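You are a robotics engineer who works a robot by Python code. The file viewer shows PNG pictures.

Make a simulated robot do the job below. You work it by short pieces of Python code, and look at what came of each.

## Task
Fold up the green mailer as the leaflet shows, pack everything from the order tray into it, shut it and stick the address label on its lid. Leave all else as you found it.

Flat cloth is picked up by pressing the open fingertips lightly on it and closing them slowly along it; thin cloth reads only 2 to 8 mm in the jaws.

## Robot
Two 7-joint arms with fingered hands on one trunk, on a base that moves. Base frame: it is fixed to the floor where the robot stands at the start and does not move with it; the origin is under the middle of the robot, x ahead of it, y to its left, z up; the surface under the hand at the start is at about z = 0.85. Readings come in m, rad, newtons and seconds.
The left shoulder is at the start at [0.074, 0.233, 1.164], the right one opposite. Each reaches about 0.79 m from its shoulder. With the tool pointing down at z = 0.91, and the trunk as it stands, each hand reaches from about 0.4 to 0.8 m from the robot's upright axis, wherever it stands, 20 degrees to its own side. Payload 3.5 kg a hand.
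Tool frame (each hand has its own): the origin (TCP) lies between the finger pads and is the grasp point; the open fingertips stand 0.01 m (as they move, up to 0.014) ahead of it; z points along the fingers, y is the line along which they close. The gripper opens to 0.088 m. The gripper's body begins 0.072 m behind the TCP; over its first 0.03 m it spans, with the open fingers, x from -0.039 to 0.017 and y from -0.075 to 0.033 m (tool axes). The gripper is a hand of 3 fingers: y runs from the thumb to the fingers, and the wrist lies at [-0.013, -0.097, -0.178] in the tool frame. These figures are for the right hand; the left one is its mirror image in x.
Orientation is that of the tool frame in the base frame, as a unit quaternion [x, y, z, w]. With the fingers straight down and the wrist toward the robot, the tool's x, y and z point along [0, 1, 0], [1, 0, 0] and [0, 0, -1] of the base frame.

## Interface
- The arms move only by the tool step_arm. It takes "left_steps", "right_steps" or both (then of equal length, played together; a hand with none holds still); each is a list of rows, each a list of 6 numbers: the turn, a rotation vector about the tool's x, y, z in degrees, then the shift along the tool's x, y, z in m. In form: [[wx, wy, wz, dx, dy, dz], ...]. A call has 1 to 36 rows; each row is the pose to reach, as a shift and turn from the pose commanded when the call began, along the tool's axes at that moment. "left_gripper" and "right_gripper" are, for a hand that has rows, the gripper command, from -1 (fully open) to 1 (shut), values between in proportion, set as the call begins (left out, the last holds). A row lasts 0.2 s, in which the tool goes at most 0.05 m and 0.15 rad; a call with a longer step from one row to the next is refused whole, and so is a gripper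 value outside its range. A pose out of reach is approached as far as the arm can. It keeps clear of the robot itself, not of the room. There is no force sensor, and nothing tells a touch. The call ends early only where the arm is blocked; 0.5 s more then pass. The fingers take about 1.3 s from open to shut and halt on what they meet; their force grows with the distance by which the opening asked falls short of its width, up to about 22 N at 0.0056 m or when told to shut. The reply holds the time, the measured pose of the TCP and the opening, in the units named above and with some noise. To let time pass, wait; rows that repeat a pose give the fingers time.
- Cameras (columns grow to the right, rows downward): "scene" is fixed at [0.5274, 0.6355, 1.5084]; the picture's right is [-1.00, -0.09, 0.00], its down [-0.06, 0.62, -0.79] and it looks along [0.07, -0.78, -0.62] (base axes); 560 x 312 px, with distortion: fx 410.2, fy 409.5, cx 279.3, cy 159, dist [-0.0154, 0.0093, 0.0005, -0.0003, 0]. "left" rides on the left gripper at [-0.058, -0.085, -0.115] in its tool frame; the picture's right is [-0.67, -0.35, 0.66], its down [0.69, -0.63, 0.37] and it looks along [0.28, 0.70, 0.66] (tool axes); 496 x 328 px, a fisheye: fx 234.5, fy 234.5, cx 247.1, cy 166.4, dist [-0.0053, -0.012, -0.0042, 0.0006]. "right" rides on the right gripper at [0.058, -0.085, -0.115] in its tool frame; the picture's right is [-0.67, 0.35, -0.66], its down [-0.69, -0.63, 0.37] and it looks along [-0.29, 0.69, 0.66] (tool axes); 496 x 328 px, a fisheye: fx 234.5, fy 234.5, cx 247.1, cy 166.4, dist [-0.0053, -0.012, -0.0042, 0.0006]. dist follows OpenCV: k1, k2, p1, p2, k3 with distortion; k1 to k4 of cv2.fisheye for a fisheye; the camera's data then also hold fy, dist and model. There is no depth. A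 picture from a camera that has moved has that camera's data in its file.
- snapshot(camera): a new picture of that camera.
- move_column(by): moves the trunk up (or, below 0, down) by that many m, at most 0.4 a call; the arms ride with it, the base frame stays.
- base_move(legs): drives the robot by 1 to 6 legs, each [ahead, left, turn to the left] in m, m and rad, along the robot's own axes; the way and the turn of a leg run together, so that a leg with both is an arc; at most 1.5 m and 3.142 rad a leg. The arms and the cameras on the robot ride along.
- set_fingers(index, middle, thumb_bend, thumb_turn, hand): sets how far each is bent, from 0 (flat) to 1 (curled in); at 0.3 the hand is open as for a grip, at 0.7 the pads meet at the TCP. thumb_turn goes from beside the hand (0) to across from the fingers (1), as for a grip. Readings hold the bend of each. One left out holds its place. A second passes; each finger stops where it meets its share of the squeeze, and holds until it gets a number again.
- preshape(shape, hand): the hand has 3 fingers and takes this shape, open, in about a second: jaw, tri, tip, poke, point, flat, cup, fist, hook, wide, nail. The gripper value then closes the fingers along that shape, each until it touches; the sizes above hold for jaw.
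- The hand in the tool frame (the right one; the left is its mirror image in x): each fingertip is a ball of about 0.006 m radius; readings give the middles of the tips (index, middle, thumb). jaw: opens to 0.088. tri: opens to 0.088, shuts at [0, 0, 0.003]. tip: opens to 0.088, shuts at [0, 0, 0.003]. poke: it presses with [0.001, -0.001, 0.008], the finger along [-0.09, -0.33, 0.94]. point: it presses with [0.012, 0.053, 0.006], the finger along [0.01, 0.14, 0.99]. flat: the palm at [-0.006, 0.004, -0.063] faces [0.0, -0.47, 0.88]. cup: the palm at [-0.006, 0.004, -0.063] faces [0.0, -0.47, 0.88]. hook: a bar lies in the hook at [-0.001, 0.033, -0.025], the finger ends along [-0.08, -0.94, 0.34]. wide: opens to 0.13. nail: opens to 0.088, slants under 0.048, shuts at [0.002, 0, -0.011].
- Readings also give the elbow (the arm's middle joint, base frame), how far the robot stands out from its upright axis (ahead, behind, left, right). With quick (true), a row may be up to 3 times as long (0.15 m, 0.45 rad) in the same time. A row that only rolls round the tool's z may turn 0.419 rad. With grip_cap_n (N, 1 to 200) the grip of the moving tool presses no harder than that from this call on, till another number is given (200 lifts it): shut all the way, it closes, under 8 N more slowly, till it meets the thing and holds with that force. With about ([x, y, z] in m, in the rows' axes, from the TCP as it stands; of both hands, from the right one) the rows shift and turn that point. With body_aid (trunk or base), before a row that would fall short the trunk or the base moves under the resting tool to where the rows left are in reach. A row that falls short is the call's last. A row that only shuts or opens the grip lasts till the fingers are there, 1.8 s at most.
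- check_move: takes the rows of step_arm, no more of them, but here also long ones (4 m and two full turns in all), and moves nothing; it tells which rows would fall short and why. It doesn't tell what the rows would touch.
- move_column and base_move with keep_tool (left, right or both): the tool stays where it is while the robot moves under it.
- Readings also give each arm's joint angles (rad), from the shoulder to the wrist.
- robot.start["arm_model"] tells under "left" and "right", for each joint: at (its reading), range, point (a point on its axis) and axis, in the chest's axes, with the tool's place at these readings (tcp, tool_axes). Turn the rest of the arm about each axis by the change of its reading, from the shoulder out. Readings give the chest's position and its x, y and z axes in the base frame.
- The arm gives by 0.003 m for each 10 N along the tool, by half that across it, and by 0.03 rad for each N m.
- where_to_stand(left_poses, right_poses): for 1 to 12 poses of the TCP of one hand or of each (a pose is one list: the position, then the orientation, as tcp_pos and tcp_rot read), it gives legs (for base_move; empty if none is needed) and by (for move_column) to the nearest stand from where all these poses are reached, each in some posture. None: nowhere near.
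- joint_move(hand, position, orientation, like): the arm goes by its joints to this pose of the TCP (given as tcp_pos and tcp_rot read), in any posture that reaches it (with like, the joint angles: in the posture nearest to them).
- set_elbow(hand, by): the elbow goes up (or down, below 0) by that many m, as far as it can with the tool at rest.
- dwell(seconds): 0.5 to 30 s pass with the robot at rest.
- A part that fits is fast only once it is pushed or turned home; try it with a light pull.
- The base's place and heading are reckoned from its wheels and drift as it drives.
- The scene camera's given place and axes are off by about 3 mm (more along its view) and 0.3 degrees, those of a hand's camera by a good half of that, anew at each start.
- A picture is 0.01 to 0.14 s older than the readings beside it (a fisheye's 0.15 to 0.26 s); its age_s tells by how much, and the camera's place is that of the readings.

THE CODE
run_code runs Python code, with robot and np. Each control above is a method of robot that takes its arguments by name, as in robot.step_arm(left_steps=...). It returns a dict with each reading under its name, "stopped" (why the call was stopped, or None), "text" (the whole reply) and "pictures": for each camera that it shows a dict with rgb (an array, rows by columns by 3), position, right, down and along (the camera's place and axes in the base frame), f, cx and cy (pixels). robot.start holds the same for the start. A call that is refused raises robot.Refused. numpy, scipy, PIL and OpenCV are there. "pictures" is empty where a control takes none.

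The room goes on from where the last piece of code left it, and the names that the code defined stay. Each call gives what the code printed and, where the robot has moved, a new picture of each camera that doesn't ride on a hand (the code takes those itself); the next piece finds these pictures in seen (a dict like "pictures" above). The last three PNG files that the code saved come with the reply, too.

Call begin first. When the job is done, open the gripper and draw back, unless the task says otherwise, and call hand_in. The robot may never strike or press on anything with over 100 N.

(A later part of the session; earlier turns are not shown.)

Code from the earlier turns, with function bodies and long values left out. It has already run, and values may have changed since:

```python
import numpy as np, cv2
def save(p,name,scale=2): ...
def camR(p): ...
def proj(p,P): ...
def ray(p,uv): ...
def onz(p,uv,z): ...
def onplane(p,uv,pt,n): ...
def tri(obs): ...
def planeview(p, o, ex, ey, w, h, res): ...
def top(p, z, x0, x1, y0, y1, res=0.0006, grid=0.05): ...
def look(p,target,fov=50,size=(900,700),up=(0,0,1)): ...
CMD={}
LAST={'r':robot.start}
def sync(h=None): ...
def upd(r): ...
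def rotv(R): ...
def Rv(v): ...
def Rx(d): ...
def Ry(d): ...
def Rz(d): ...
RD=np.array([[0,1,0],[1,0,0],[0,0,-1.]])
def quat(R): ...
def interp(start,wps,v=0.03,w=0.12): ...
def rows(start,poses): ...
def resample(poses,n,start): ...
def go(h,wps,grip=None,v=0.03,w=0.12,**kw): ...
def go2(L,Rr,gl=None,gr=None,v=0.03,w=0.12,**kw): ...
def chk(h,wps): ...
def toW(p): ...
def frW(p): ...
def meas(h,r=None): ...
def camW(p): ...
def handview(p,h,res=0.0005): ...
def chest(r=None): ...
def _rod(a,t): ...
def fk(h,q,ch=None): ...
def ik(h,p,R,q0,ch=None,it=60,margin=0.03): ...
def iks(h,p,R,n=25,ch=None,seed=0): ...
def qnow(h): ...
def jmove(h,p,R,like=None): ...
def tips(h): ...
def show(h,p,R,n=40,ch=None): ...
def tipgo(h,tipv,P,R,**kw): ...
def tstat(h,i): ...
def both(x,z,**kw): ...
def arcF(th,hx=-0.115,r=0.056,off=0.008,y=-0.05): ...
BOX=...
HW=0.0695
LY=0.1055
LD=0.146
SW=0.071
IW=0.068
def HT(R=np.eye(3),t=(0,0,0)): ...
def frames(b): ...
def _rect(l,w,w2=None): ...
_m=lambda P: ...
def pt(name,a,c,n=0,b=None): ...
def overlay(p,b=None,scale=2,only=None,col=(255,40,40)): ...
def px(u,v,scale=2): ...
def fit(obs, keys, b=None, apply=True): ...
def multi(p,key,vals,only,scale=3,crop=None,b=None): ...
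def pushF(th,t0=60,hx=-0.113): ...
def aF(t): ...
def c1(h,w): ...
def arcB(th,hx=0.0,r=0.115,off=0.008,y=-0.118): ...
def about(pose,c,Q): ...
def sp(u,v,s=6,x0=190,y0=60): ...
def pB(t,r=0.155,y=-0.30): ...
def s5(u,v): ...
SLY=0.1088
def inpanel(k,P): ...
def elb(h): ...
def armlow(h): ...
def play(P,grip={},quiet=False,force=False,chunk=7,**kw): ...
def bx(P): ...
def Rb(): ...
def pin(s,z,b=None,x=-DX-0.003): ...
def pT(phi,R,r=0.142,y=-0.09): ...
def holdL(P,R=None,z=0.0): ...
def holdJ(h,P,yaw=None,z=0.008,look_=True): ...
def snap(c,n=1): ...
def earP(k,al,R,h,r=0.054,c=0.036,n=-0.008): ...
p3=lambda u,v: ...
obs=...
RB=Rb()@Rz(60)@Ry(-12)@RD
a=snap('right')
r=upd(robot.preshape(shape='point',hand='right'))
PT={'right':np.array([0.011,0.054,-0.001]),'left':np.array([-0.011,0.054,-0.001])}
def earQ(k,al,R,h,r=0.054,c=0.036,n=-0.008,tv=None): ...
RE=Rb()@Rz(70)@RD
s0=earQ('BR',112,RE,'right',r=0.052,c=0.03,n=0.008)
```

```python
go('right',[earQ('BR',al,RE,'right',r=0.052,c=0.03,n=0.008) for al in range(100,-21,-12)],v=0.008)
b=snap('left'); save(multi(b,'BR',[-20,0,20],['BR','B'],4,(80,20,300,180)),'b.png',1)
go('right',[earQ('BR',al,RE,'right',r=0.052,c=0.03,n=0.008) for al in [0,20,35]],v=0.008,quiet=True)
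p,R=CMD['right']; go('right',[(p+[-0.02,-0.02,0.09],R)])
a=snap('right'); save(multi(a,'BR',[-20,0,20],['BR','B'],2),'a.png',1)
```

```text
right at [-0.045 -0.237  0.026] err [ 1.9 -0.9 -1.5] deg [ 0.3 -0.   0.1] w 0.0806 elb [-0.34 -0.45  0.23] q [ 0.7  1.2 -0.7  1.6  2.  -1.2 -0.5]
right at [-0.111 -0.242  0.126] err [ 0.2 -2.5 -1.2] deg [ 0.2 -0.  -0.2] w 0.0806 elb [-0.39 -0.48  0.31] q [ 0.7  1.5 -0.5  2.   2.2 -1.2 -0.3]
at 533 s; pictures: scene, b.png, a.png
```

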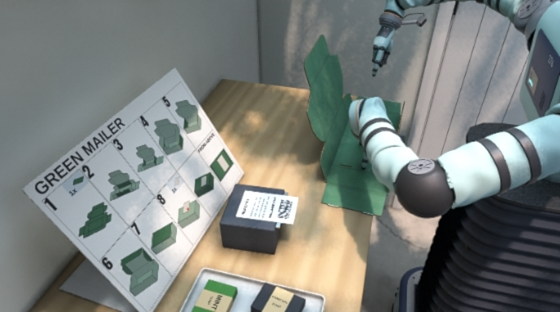

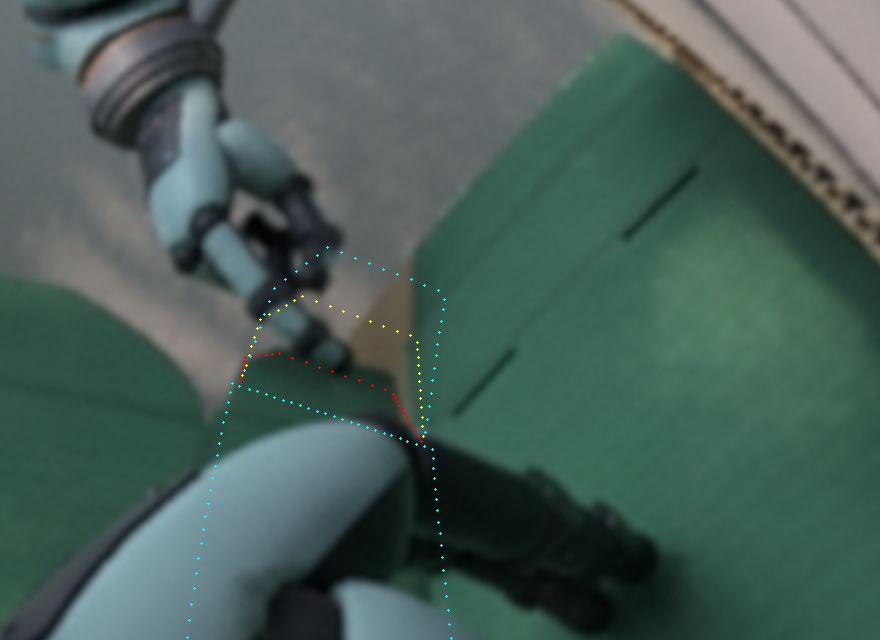

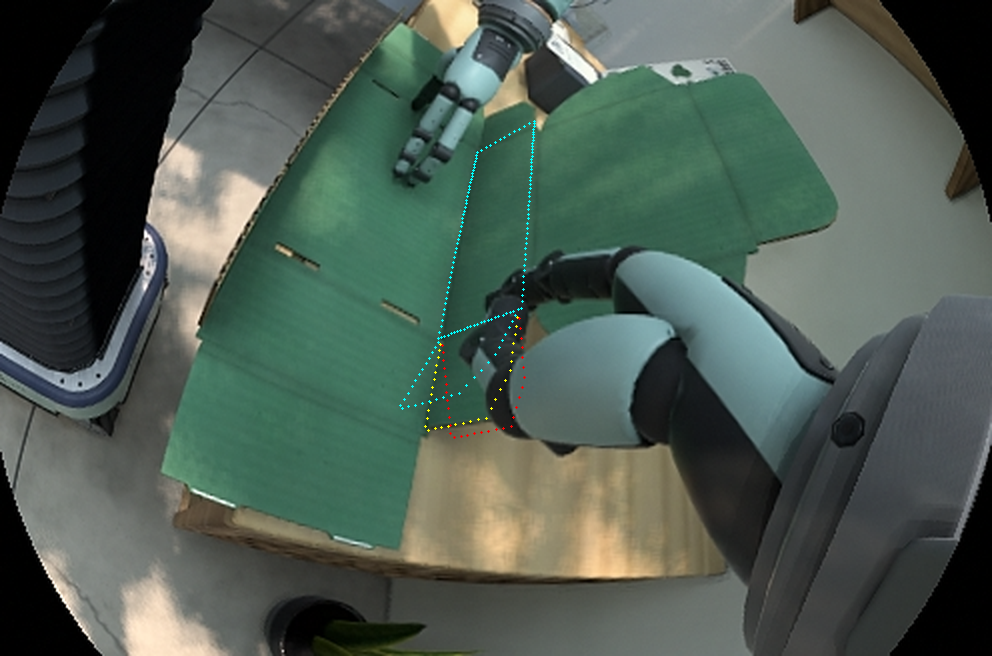

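```python
BOX.update(B=73,BR=0)
s0=earQ('BR',-18,RE,'right')
go('right',[(bx([0.06,-0.215,0.09])-RE@PT['right'],RE),(bx([0.105,-0.21,0.045])-RE@PT['right'],RE),s0],v=0.015,quiet=True)
go('right',[earQ('BR',al,RE,'right') for al in range(-10,91,10)],v=0.008)
b=snap('left'); i1=multi(b,'BR',[70,80,90,100],['BR','B'],4,(80,20,300,180))
go('right',[earQ('BR',al,RE,'right') for al in range(80,19,-15)],v=0.008)
b=snap('left'); i2=multi(b,'BR',[50,60,70,80],['BR','B'],4,(80,20,300,180))
save(np.hstack([i1,i2]),'b.png',1)
a=snap('right'); save(multi(a,'BR',[50,60,70,80],['BR','B'],2),'a.png',1)
```

```text
right at [-0.1   -0.189  0.051] err [ 0.9 -0.3  0.6] deg [ 0.1 -0.  -0. ] w 0.0806 elb [-0.36 -0.46  0.25] q [ 0.7  1.3 -0.7  2.   1.9 -1.1 -0.2]
right at [-0.063 -0.237  0.037] err [ 0.2 -0.3 -0.8] deg [ 0.2 -0.  -0. ] w 0.0 elb [-0.35 -0.46  0.24] q [ 0.7  1.2 -0.7  1.7  2.  -1.2 -0.4]
at 548 s; pictures: scene, b.png, a.png
```

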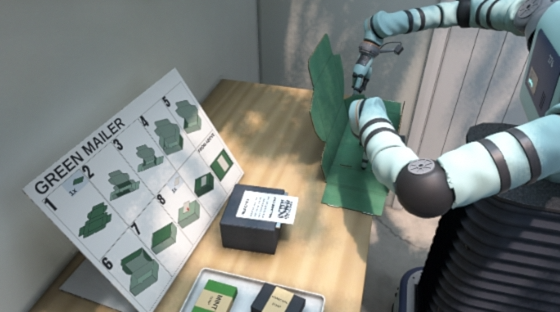

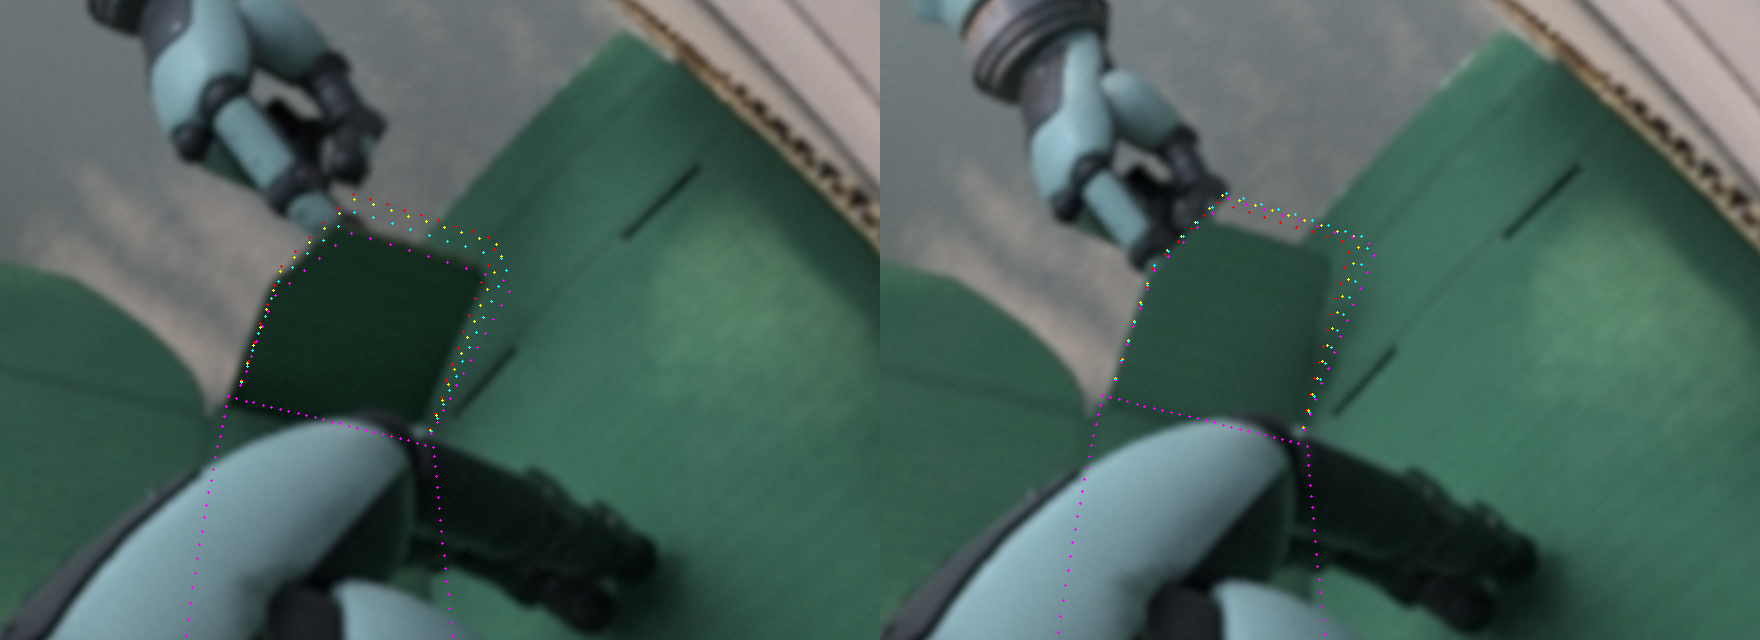

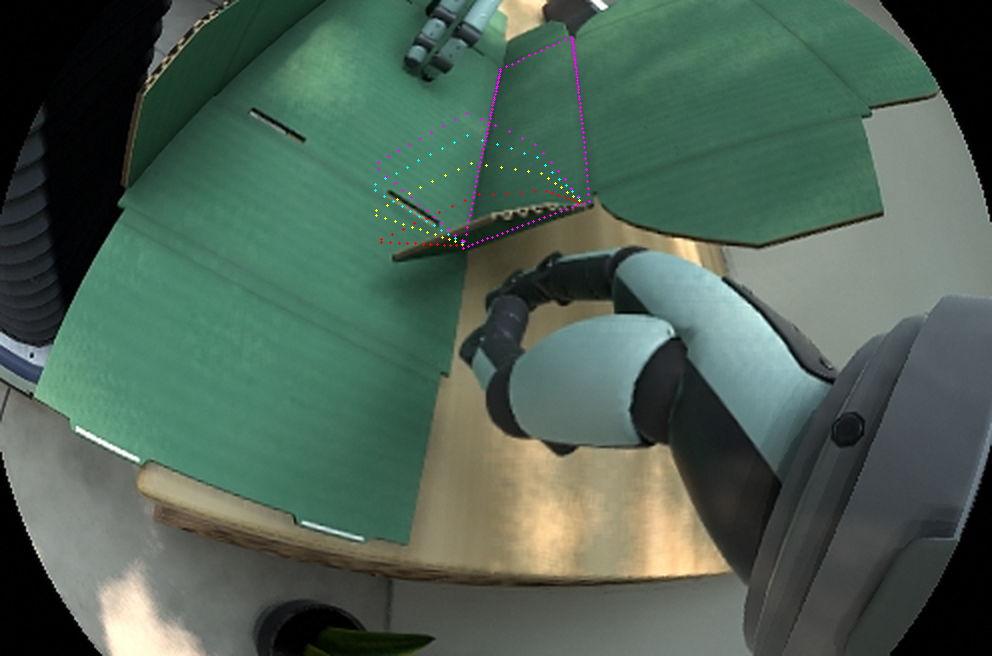

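```python
BOX.update(BR=44)
p,R=CMD['right']; s0=earQ('BR',60,RE,'right',r=0.052,c=0.028,n=0.008)
go('right',[(p+[0,-0.01,0.06],R),(s0[0]+[-0.005,0,0.07],RE),s0],v=0.015,quiet=True)
go('right',[earQ('BR',al,RE,'right',r=0.052,c=0.028,n=0.008) for al in range(50,-21,-10)],v=0.008)
go('right',[earQ('BR',al,RE,'right',r=0.052,c=0.028,n=0.008) for al in [0,20,35]],v=0.01,quiet=True)
p,R=CMD['right']; go('right',[(p+[-0.02,-0.04,0.11],R)])
BOX.update(BR=0)
upd(robot.preshape(shape='flat',hand='right')); upd(robot.set_fingers(index=0,middle=0,hand='right')); sync('right')
p,R=CMD['left']; go('left',[(p+[0,0,0.03],R),(p+[-0.01,0.06,0.13],R)],v=0.015,quiet=True)
upd(robot.preshape(shape='flat',hand='left')); upd(robot.set_fingers(index=0,middle=0,hand='left')); sync('left')
RH=Rb()@Rz(-86)@Ry(-14)@RD
holdL((-0.002,0.085),z=-0.003)
a=snap('right'); save(overlay(a),'a.png',1)
```

```text
right at [-0.045 -0.236  0.024] err [ 0.1 -0.4 -0.1] deg [ 0.6 -0.1  0.1] w 0.0001 elb [-0.34 -0.44  0.23] q [ 0.7  1.2 -0.7  1.6  2.  -1.2 -0.5]
right at [-0.109 -0.262  0.148] err [-0.6 -2.4  0.6] deg [ 0.2 -0.1 -0. ] w 0.0806 elb [-0.4  -0.49  0.33] q [ 0.6  1.5 -0.5  2.   2.3 -1.2 -0.4]
left at [-0.122  0.156 -0.036] err [ 0.9 -0.8  3.7] deg [-0.6  0.1 -0.2] w 0.0309 elb [-0.31  0.49  0.19] q [ 0.8  1.  -1.   1.7  2.1 -0.9 -0.9]
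hold (array([-112.5,   72.1,    5.7]), [0.0091, 0.0915, -0.0197], array([ 0.9, -0.8,  3.7]), array([-0.6,  0.1, -0.2]))
at 573 s; pictures: scene, a.png
```

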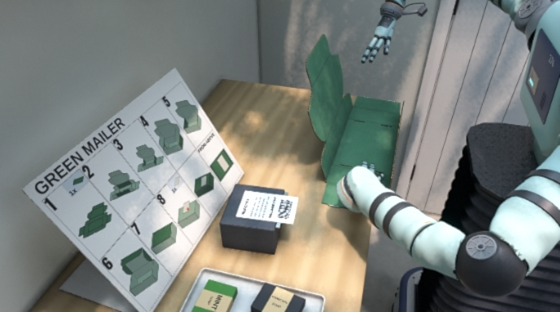

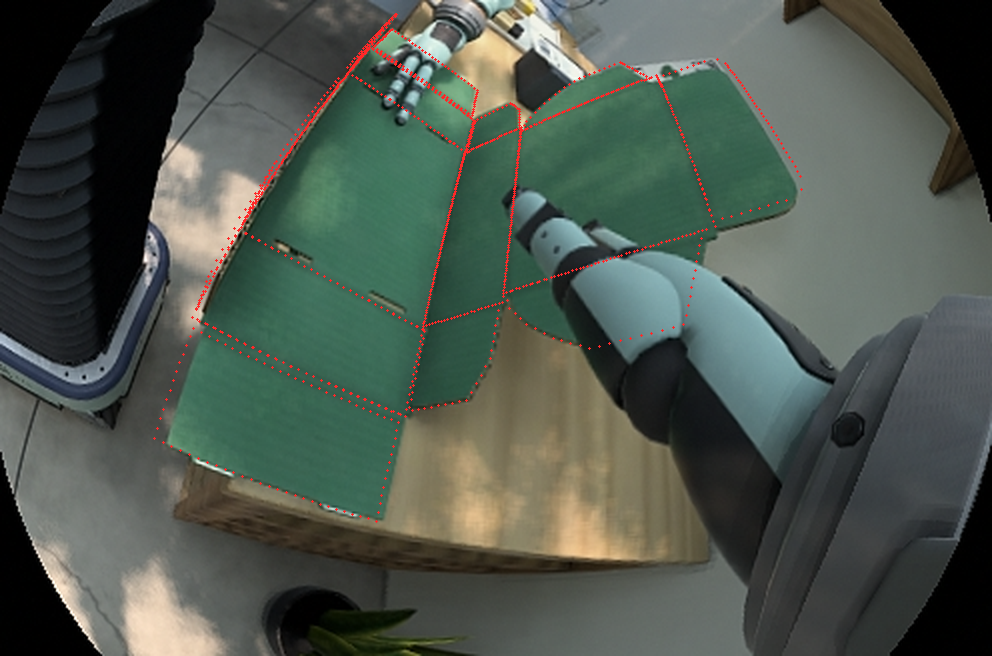

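```python
BOX.update(x=-0.1145,yaw=-3.2)
RB=Rb()@Rz(58)@Ry(-12)@RD
go('right',[pT(55,RB,r=0.135,y=-0.22)]); upd(robot.dwell(seconds=0.5)); sync('right')
go('right',[pT(55,RB,r=0.135)]+[pT(t,RB,r=0.135) for t in range(65,136,10)],v=0.012)
a=snap('right'); save(multi(a,'B',[130,140,150],['0','B','BR'],2),'a.png',1)
c=snap('scene',2); save(multi(c,'B',[130,140,150],['0','B','BL','BR'],4,(280,20,480,240)),'b.png',1)
```

```text
right at [ 0.032 -0.288  0.063] err [ 0.2  1.8 -0.4] deg [0.2 0.1 0.2] w 0.0311 elb [-0.32 -0.43  0.23] q [ 0.8  1.1 -0.5  1.3  2.2 -1.2 -0.6]
right at [-0.132 -0.15   0.048] err [ 1.7  0.2 -0.5] deg [ 0.3 -0.2 -0.3] w 0.0292 elb [-0.39 -0.48  0.25] q [ 0.5  1.3 -0.7  2.2  1.4 -0.7  0.1]
at 583 s; pictures: scene, a.png, b.png
```

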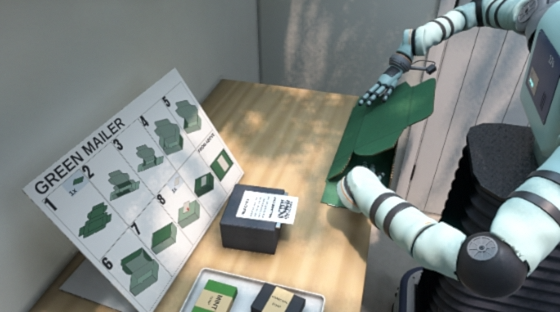

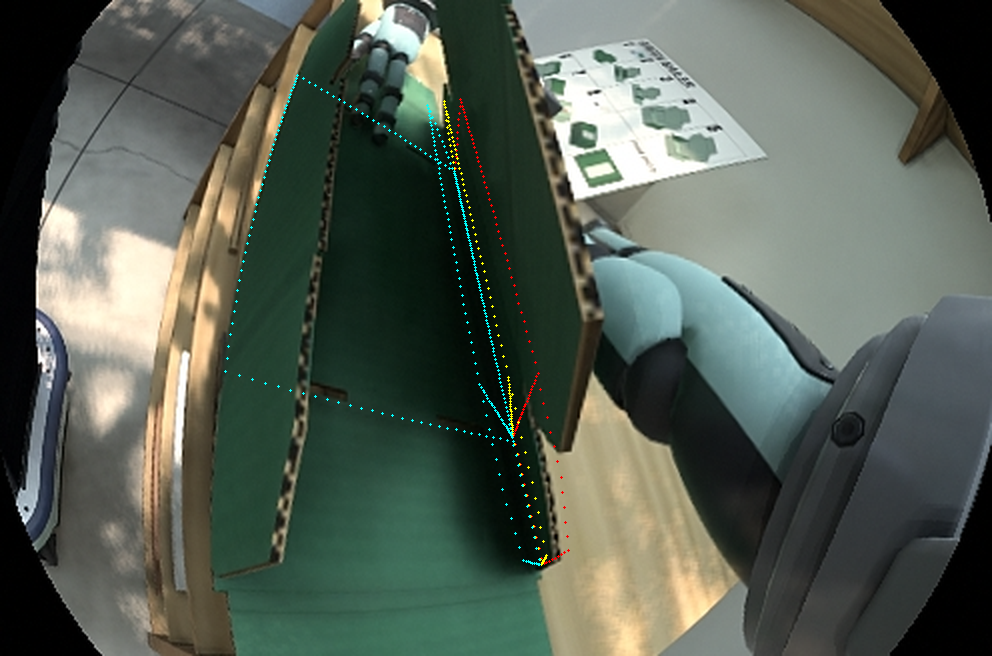

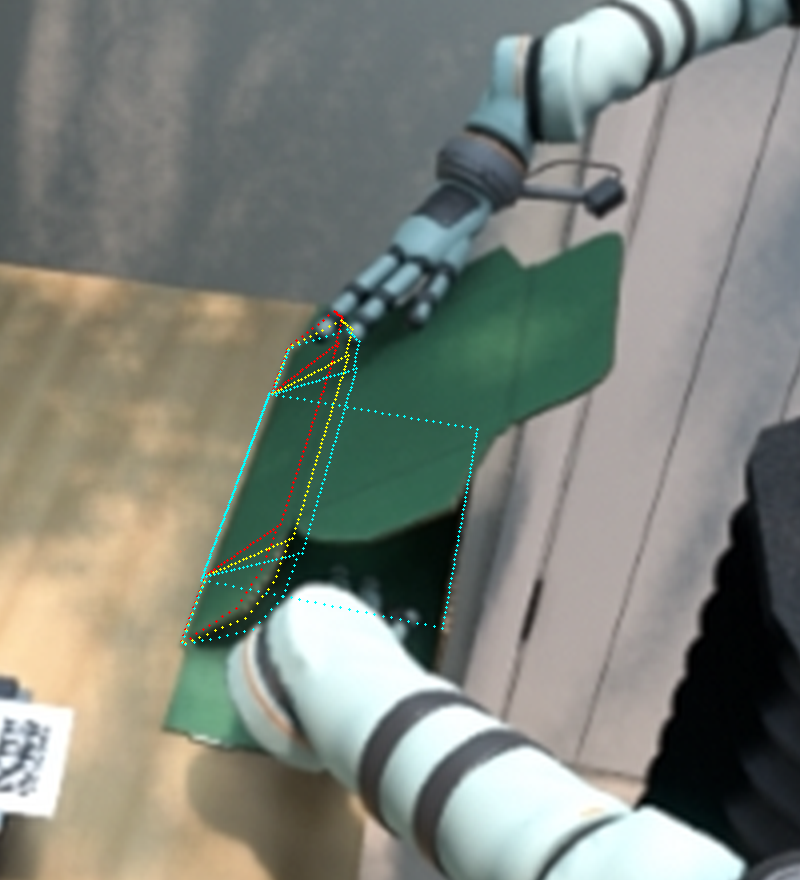

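```python
go('right',[pT(t,RB,r=0.135) for t in [138,141]],v=0.006)
c=snap('scene',2); save(multi(c,'B',[130,140,150],['0','B','BL','BR'],4,(280,20,480,240)),'b.png',1)
go('right',[pT(t,RB,r=0.135) for t in range(131,70,-10)]+[pT(70,RB,r=0.135,y=-0.23)],v=0.012)
go('right',[(np.array([-0.11,-0.26,0.17]),Rz(55)@Ry(8)@RD)]); upd(robot.preshape(shape='point',hand='right')); sync('right')
BOX.update(B=95,L=0)
a=snap('right',2); save(overlay(a,scale=3),'a.png',1)
```

```text
right at [-0.142 -0.149  0.037] err [ 1.   0.3 -0.9] deg [ 0.1  0.1 -0.4] w 0.0288 elb [-0.4  -0.48  0.24] q [ 0.4  1.3 -0.7  2.2  1.4 -0.7  0.1]
right at [ 0.001 -0.299  0.08 ] err [ 1.  -0.6  0.1] deg [ 0.1 -0.3 -0.2] w 0.0303 elb [-0.35 -0.46  0.24] q [ 0.7  1.2 -0.5  1.5  2.2 -1.1 -0.6]
right at [-0.11  -0.259  0.171] err [0.2 1.5 0.5] deg [-0.1 -0.2 -0.4] w 0.0303 elb [-0.38 -0.48  0.35] q [ 0.9  1.6 -0.6  2.   2.2 -1.3  0.1]
at 594 s; pictures: scene, b.png, a.png
```

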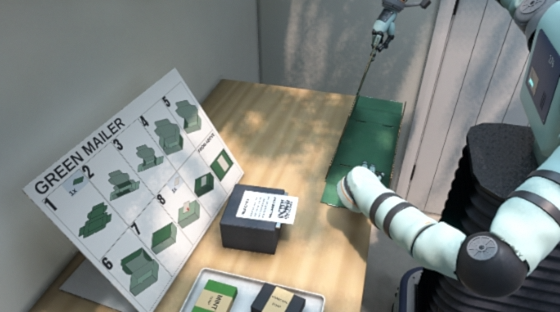

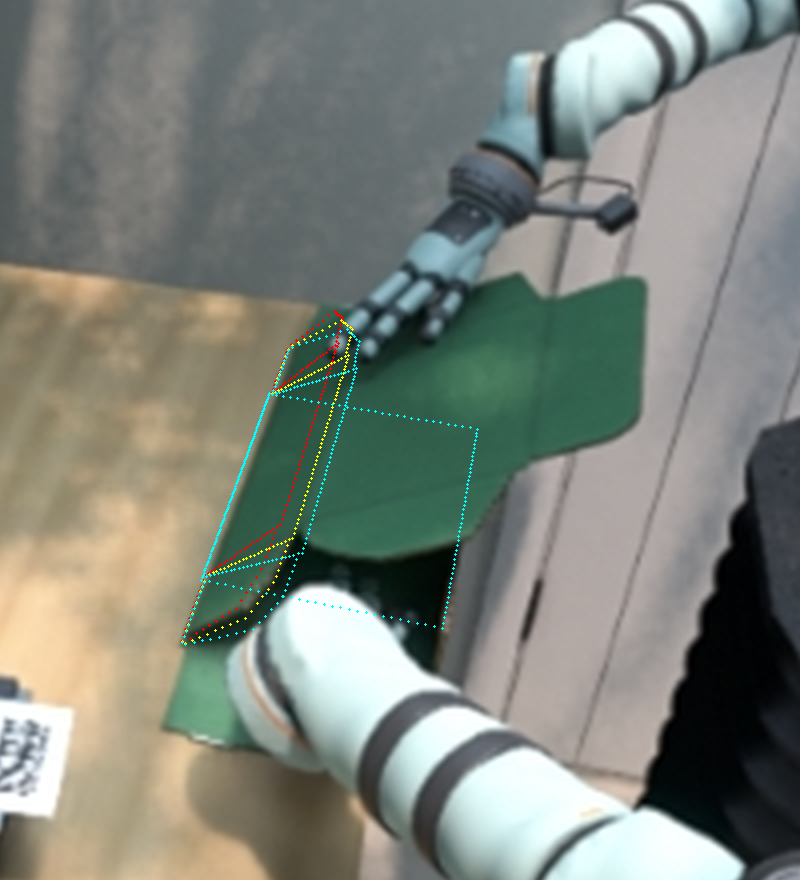

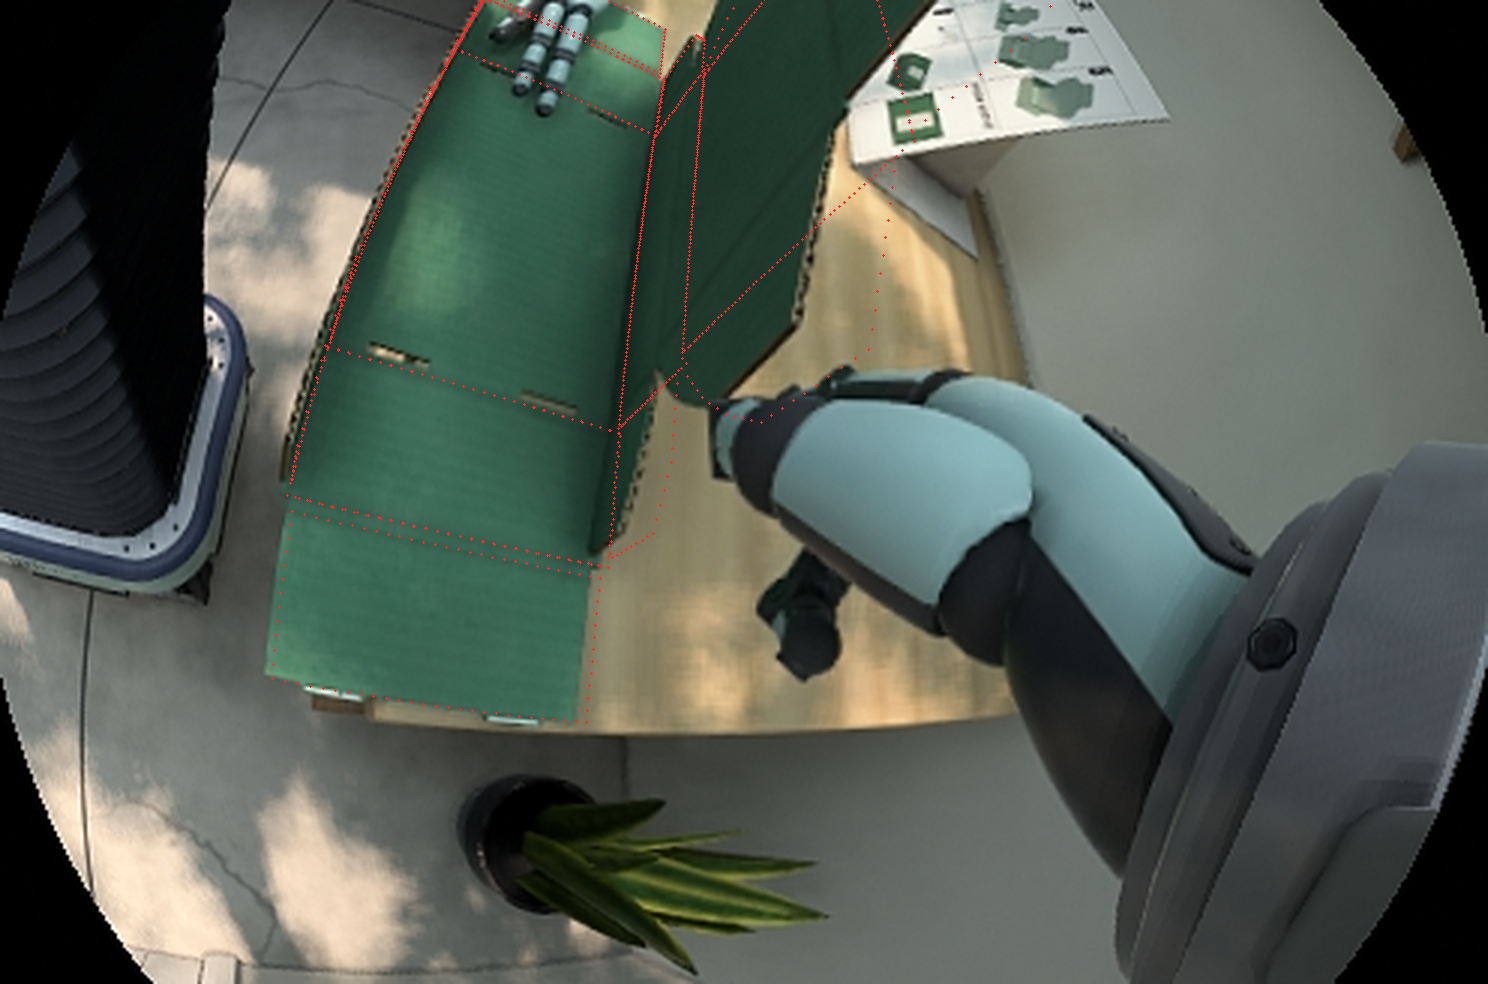

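```python
obs=[(a,'0',(-0.0545,-SLY),p3(369,346)),(a,'0',(-0.0245,-SLY),p3(429,364)),(a,'0',(0.0245,-SLY),p3(521,394)),(a,'0',(0.0545,-SLY),p3(577,410)),(a,'0',(0.0545,SLY),p3(623,125)),(a,'0',(-0.0545,SLY),p3(481,63)),
 (a,'IR',(IW,0.0698),p3(573,722)),(a,'IR',(IW,-0.0698),p3(264,674)),(a,'B',(HW,-LY),p3(659,368)),(a,'L',(LD,-LY),p3(845,110))]
fit(obs,['x','y','yaw','B','L'])
RE=Rb()@Rz(70)@RD
go('right',[(bx([0.06,-0.23,0.10])-RE@PT['right'],RE),(bx([0.10,-0.215,0.035])-RE@PT['right'],RE)],quiet=True); upd(robot.dwell(seconds=0.5)); sync('right')
print(LAST['r']['right_fingertips'])
BOX['B']=91
go('right',[earQ('BR',al,RE,'right',c=0.02,r=0.056) for al in range(-18,103,10)],v=0.008)
a=snap('right'); save(multi(a,'BR',[90,100,110],['BR','B'],2),'a.png',1)
```

```text
{'x': -0.116, 'y': -0.0132, 'yaw': -3.9796, 'B': 100.0087, 'L': 1.5469} res [-0.3 -0.  -0.6  0.1  0.2  0.  -0.2  0.5  1.   2.1 -0.1  1.4  1.   1.9 -1.3  1.4  1.5 -5.4  0.4 -0.9]
[[0.0126, 0.0524, 0.0001], [-0.0083, -0.0059, -0.0476], [0.015, 0.0266, -0.0236]]
right at [-0.119 -0.176  0.021] err [-2.4  2.1  2.5] deg [0.  0.  0.4] w 0.0 elb [-0.36 -0.46  0.24] q [ 0.6  1.2 -0.8  2.   1.8 -1.  -0.2]
at 605 s; pictures: scene, a.png
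```

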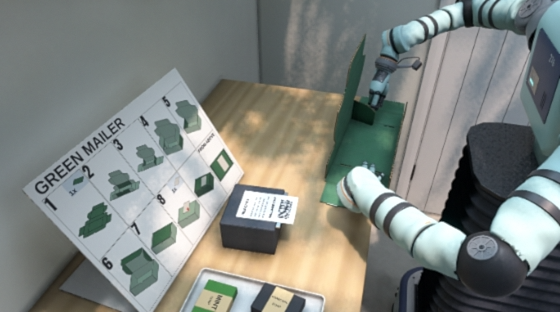

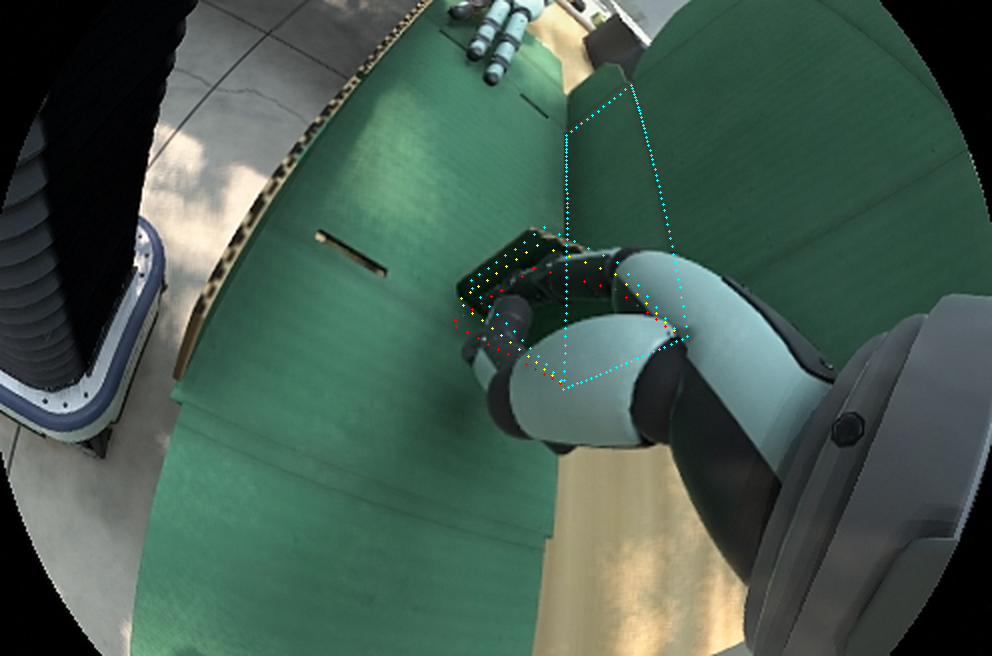

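```python
go('right',[earQ('BR',al,RE,'right',c=0.02,r=0.056) for al in [110,118,125,131]],v=0.006)
a=snap('right'); save(multi(a,'BR',[120,130,140],['BR','B'],2),'a.png',1)
go('right',[earQ('BR',al,RE,'right',c=0.02,r=0.056) for al in [120,105,90,75]],v=0.008)
p,R=CMD['right']; go('right',[(p+[-0.015,-0.03,0.03],R),(p+[-0.04,-0.03,0.10],R)],quiet=True)
a=snap('right'); save(multi(a,'BR',[85,95,105],['BR','B'],2),'b.png',1)
```

```text
right at [-0.109 -0.151  0.021] err [-3.3  0.8  1.9] deg [ 0.1 -0.   0.4] w 0.0 elb [-0.34 -0.44  0.23] q [ 0.7  1.2 -0.8  2.   1.7 -1.  -0.1]
right at [-0.116 -0.203  0.022] err [-2.3  0.5  2.9] deg [ 0.1 -0.   0.4] w 0.0807 elb [-0.37 -0.47  0.25] q [ 0.6  1.3 -0.7  2.   1.9 -1.  -0.3]
at 611 s; pictures: scene, a.png, b.png
```

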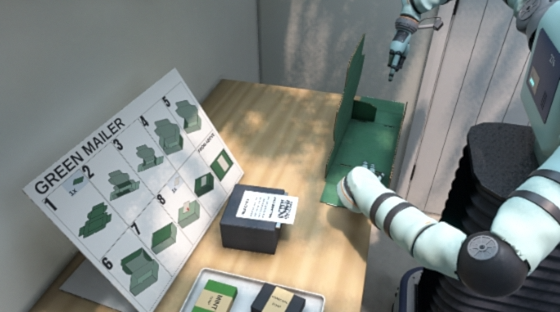

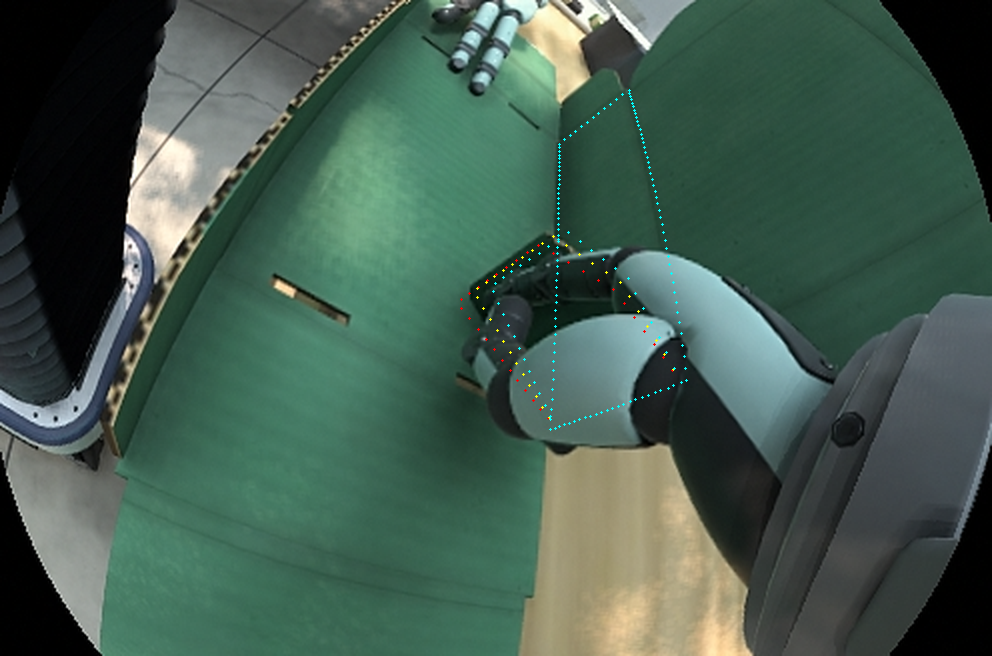

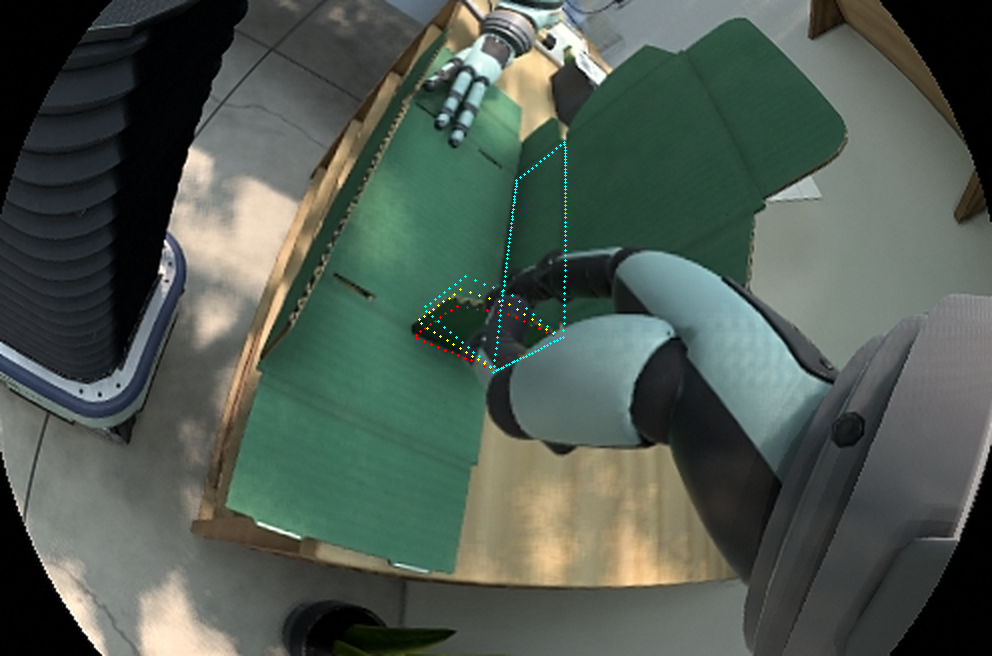

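```python
BOX.update(B=92,BR=92,F=91)
RE=Rb()@Rz(80)@RD
go('right',[(bx([-0.06,-0.23,0.12])-RE@PT['right'],RE),(bx([-0.105,-0.2,0.09])-RE@PT['right'],RE),(bx([-0.105,-0.185,0.03])-RE@PT['right'],RE)],quiet=True); upd(robot.dwell(seconds=0.5)); sync('right')
go('right',[earQ('FR',al,RE,'right',c=0.02,r=0.054) for al in range(-18,123,10)],v=0.008)
a=snap('right'); save(multi(a,'FR',[120,130,140],['FR','F','0'],2),'a.png',1)
```

```text
right at [-0.15  -0.159  0.02 ] err [ 0.3 -0.9  0.8] deg [-0.1  0.1 -0. ] w 0.0806 elb [-0.36 -0.46  0.24] q [ 0.6  1.2 -0.8  2.1  1.8 -1.  -0.3]
at 623 s; pictures: scene, a.png
```

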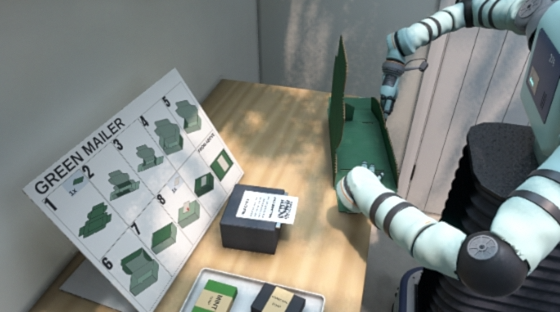

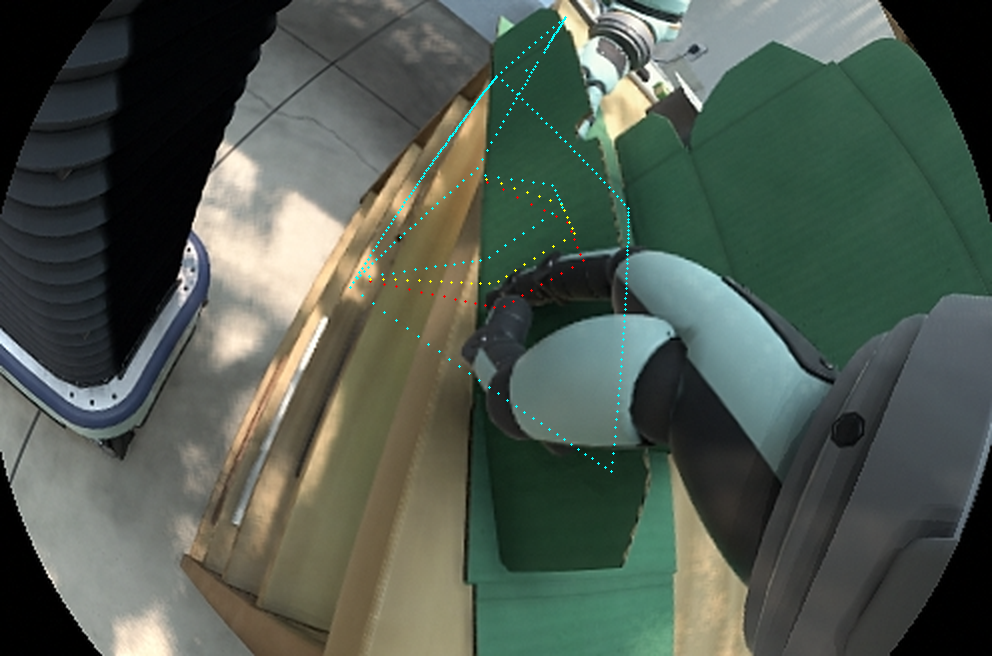

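```python
p,R=CMD['right']; go('right',[(p+[-0.03,-0.005,0.0],R),(p+[-0.035,-0.03,0.09],R),(np.array([-0.1,-0.24,0.17]),Rz(60)@Ry(8)@RD)],v=0.015)
upd(robot.dwell(seconds=0.5)); a=snap('right',2); save(a,'a.png',3); print(tstat('left',1))
```

```text
right at [-0.1   -0.242  0.173] err [ 0.1 -2.   3.1] deg [-0.4 -0.1 -0. ] w 0.0806 elb [-0.36 -0.47  0.35] q [ 1.   1.5 -0.7  2.   2.2 -1.4  0. ]
(array([-114. ,   72. ,    5.9]), [0.0085, 0.0912, -0.0178], array([-0.3, -1.2,  4.8]), array([-1.3, -0.1,  0.1]))
at 629 s; pictures: scene, a.png
```

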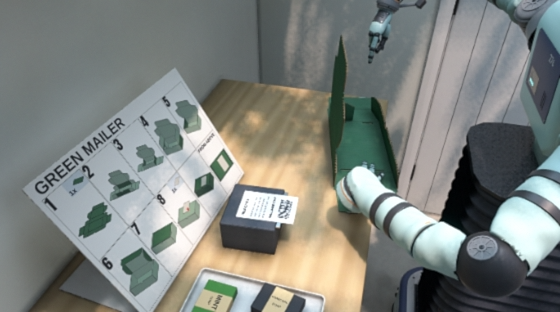

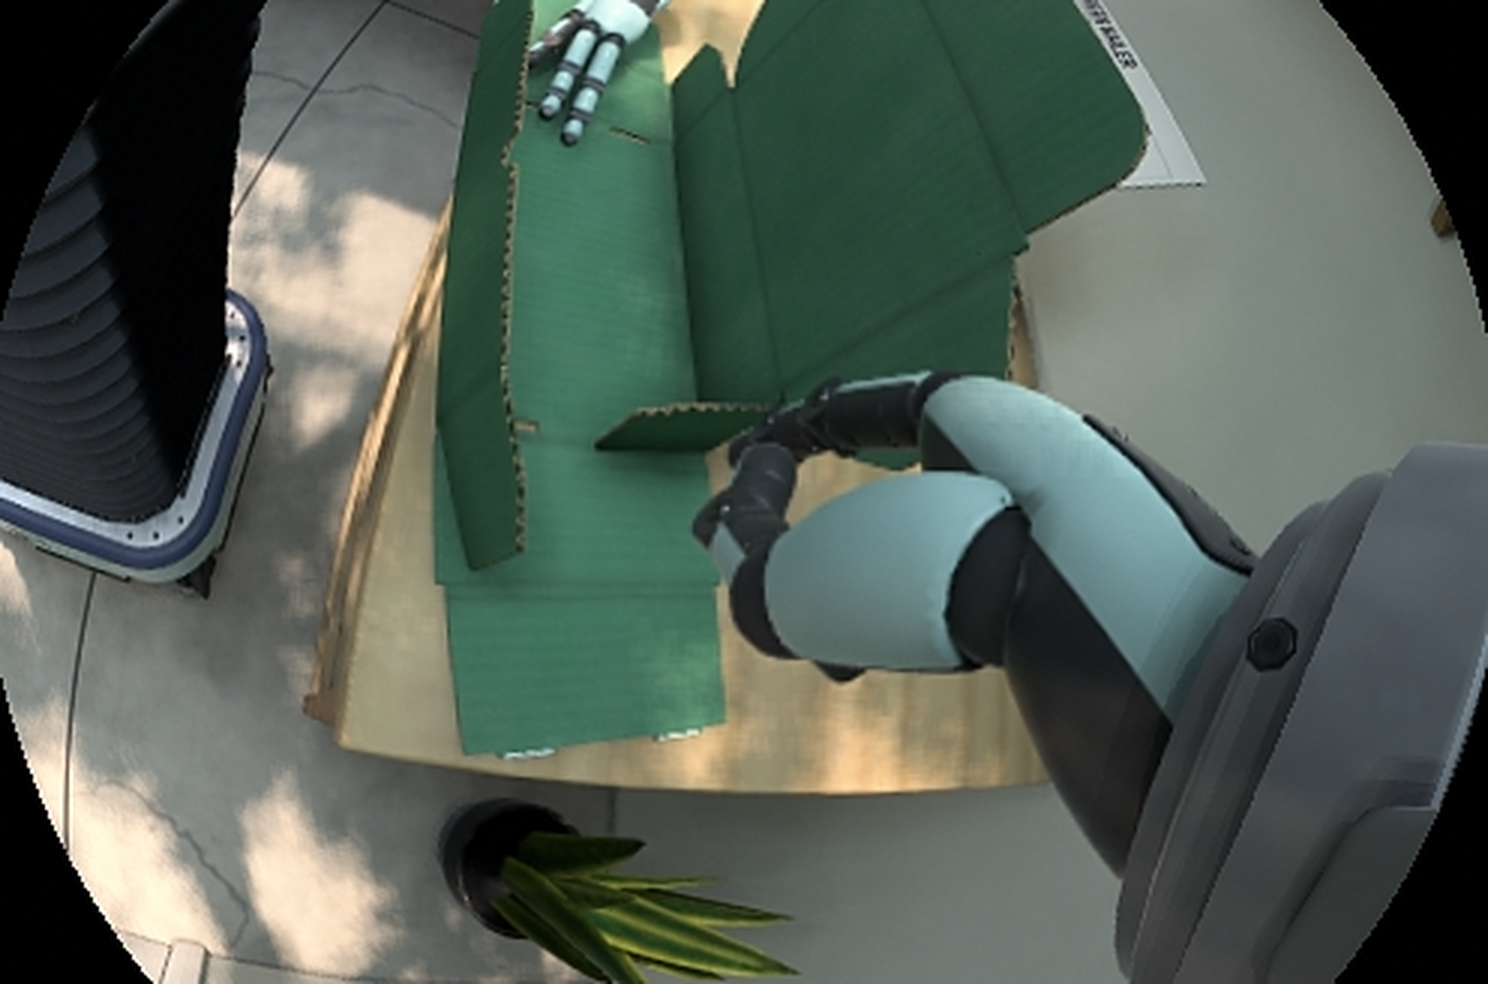

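```python
BOX.update(yaw=12,x=-0.09,F=100,FR=15)
obs=[(a,'0',(-0.0245,-SLY),p3(538,428)),(a,'0',(0.0545,SLY),p3(649,142)),(a,'0',(0.0245,SLY),p3(611,130)),(a,'IR',(IW,0.0698),p3(726,722)),(a,'IR',(IW,-0.0698),p3(465,753)),(a,'SR',(SW,-0.0762),p3(435,584)),
 (a,'FR',(0.07,-0.004),p3(472,568)),(a,'FR',(0.07,-0.051),p3(522,550)),(a,'F',(HW,0.01),p3(517,170)),(a,'BR',(0.07,0.004),p3(596,447)),(a,'BR',(0.07,0.051),p3(637,411)),(a,'L',(LD,-LY),p3(1027,240)),(a,'B',(HW,LY),p3(731,87))]
fit(obs,['x','y','yaw','F','FR','B','L','BR'])
save(overlay(a,scale=3),'a.png',1); print(inpanel('0',pt('FR',0.068,-0.003)),[inpanel('0',t) for t in tips('left')])
save(overlay(snap('left',2)),'b.png',1)
```

```text
{'x': -0.0905, 'y': -0.0051, 'yaw': 12.2788, 'F': 100.8988, 'FR': 12.1946, 'B': 92.4518, 'L': 0.2051, 'BR': 86.2878} res [-0.3 -1.4 -0.3  0.5 -0.5  0.1  1.3  0.2 -0.4  1.   0.3 -0.3 -0.6  1.2  0.8  0.1  0.6 -3.1 -0.5 -0.1 -0.1  0.2  0.1 -0.2 -0.   1.7]
[-0.061 -0.18   0.   ] [array([-0.022,  0.094,  0.006]), array([-0.007,  0.08 ,  0.005]), array([-0.038,  0.136,  0.013])]
at 629 s; pictures: a.png, b.png
```

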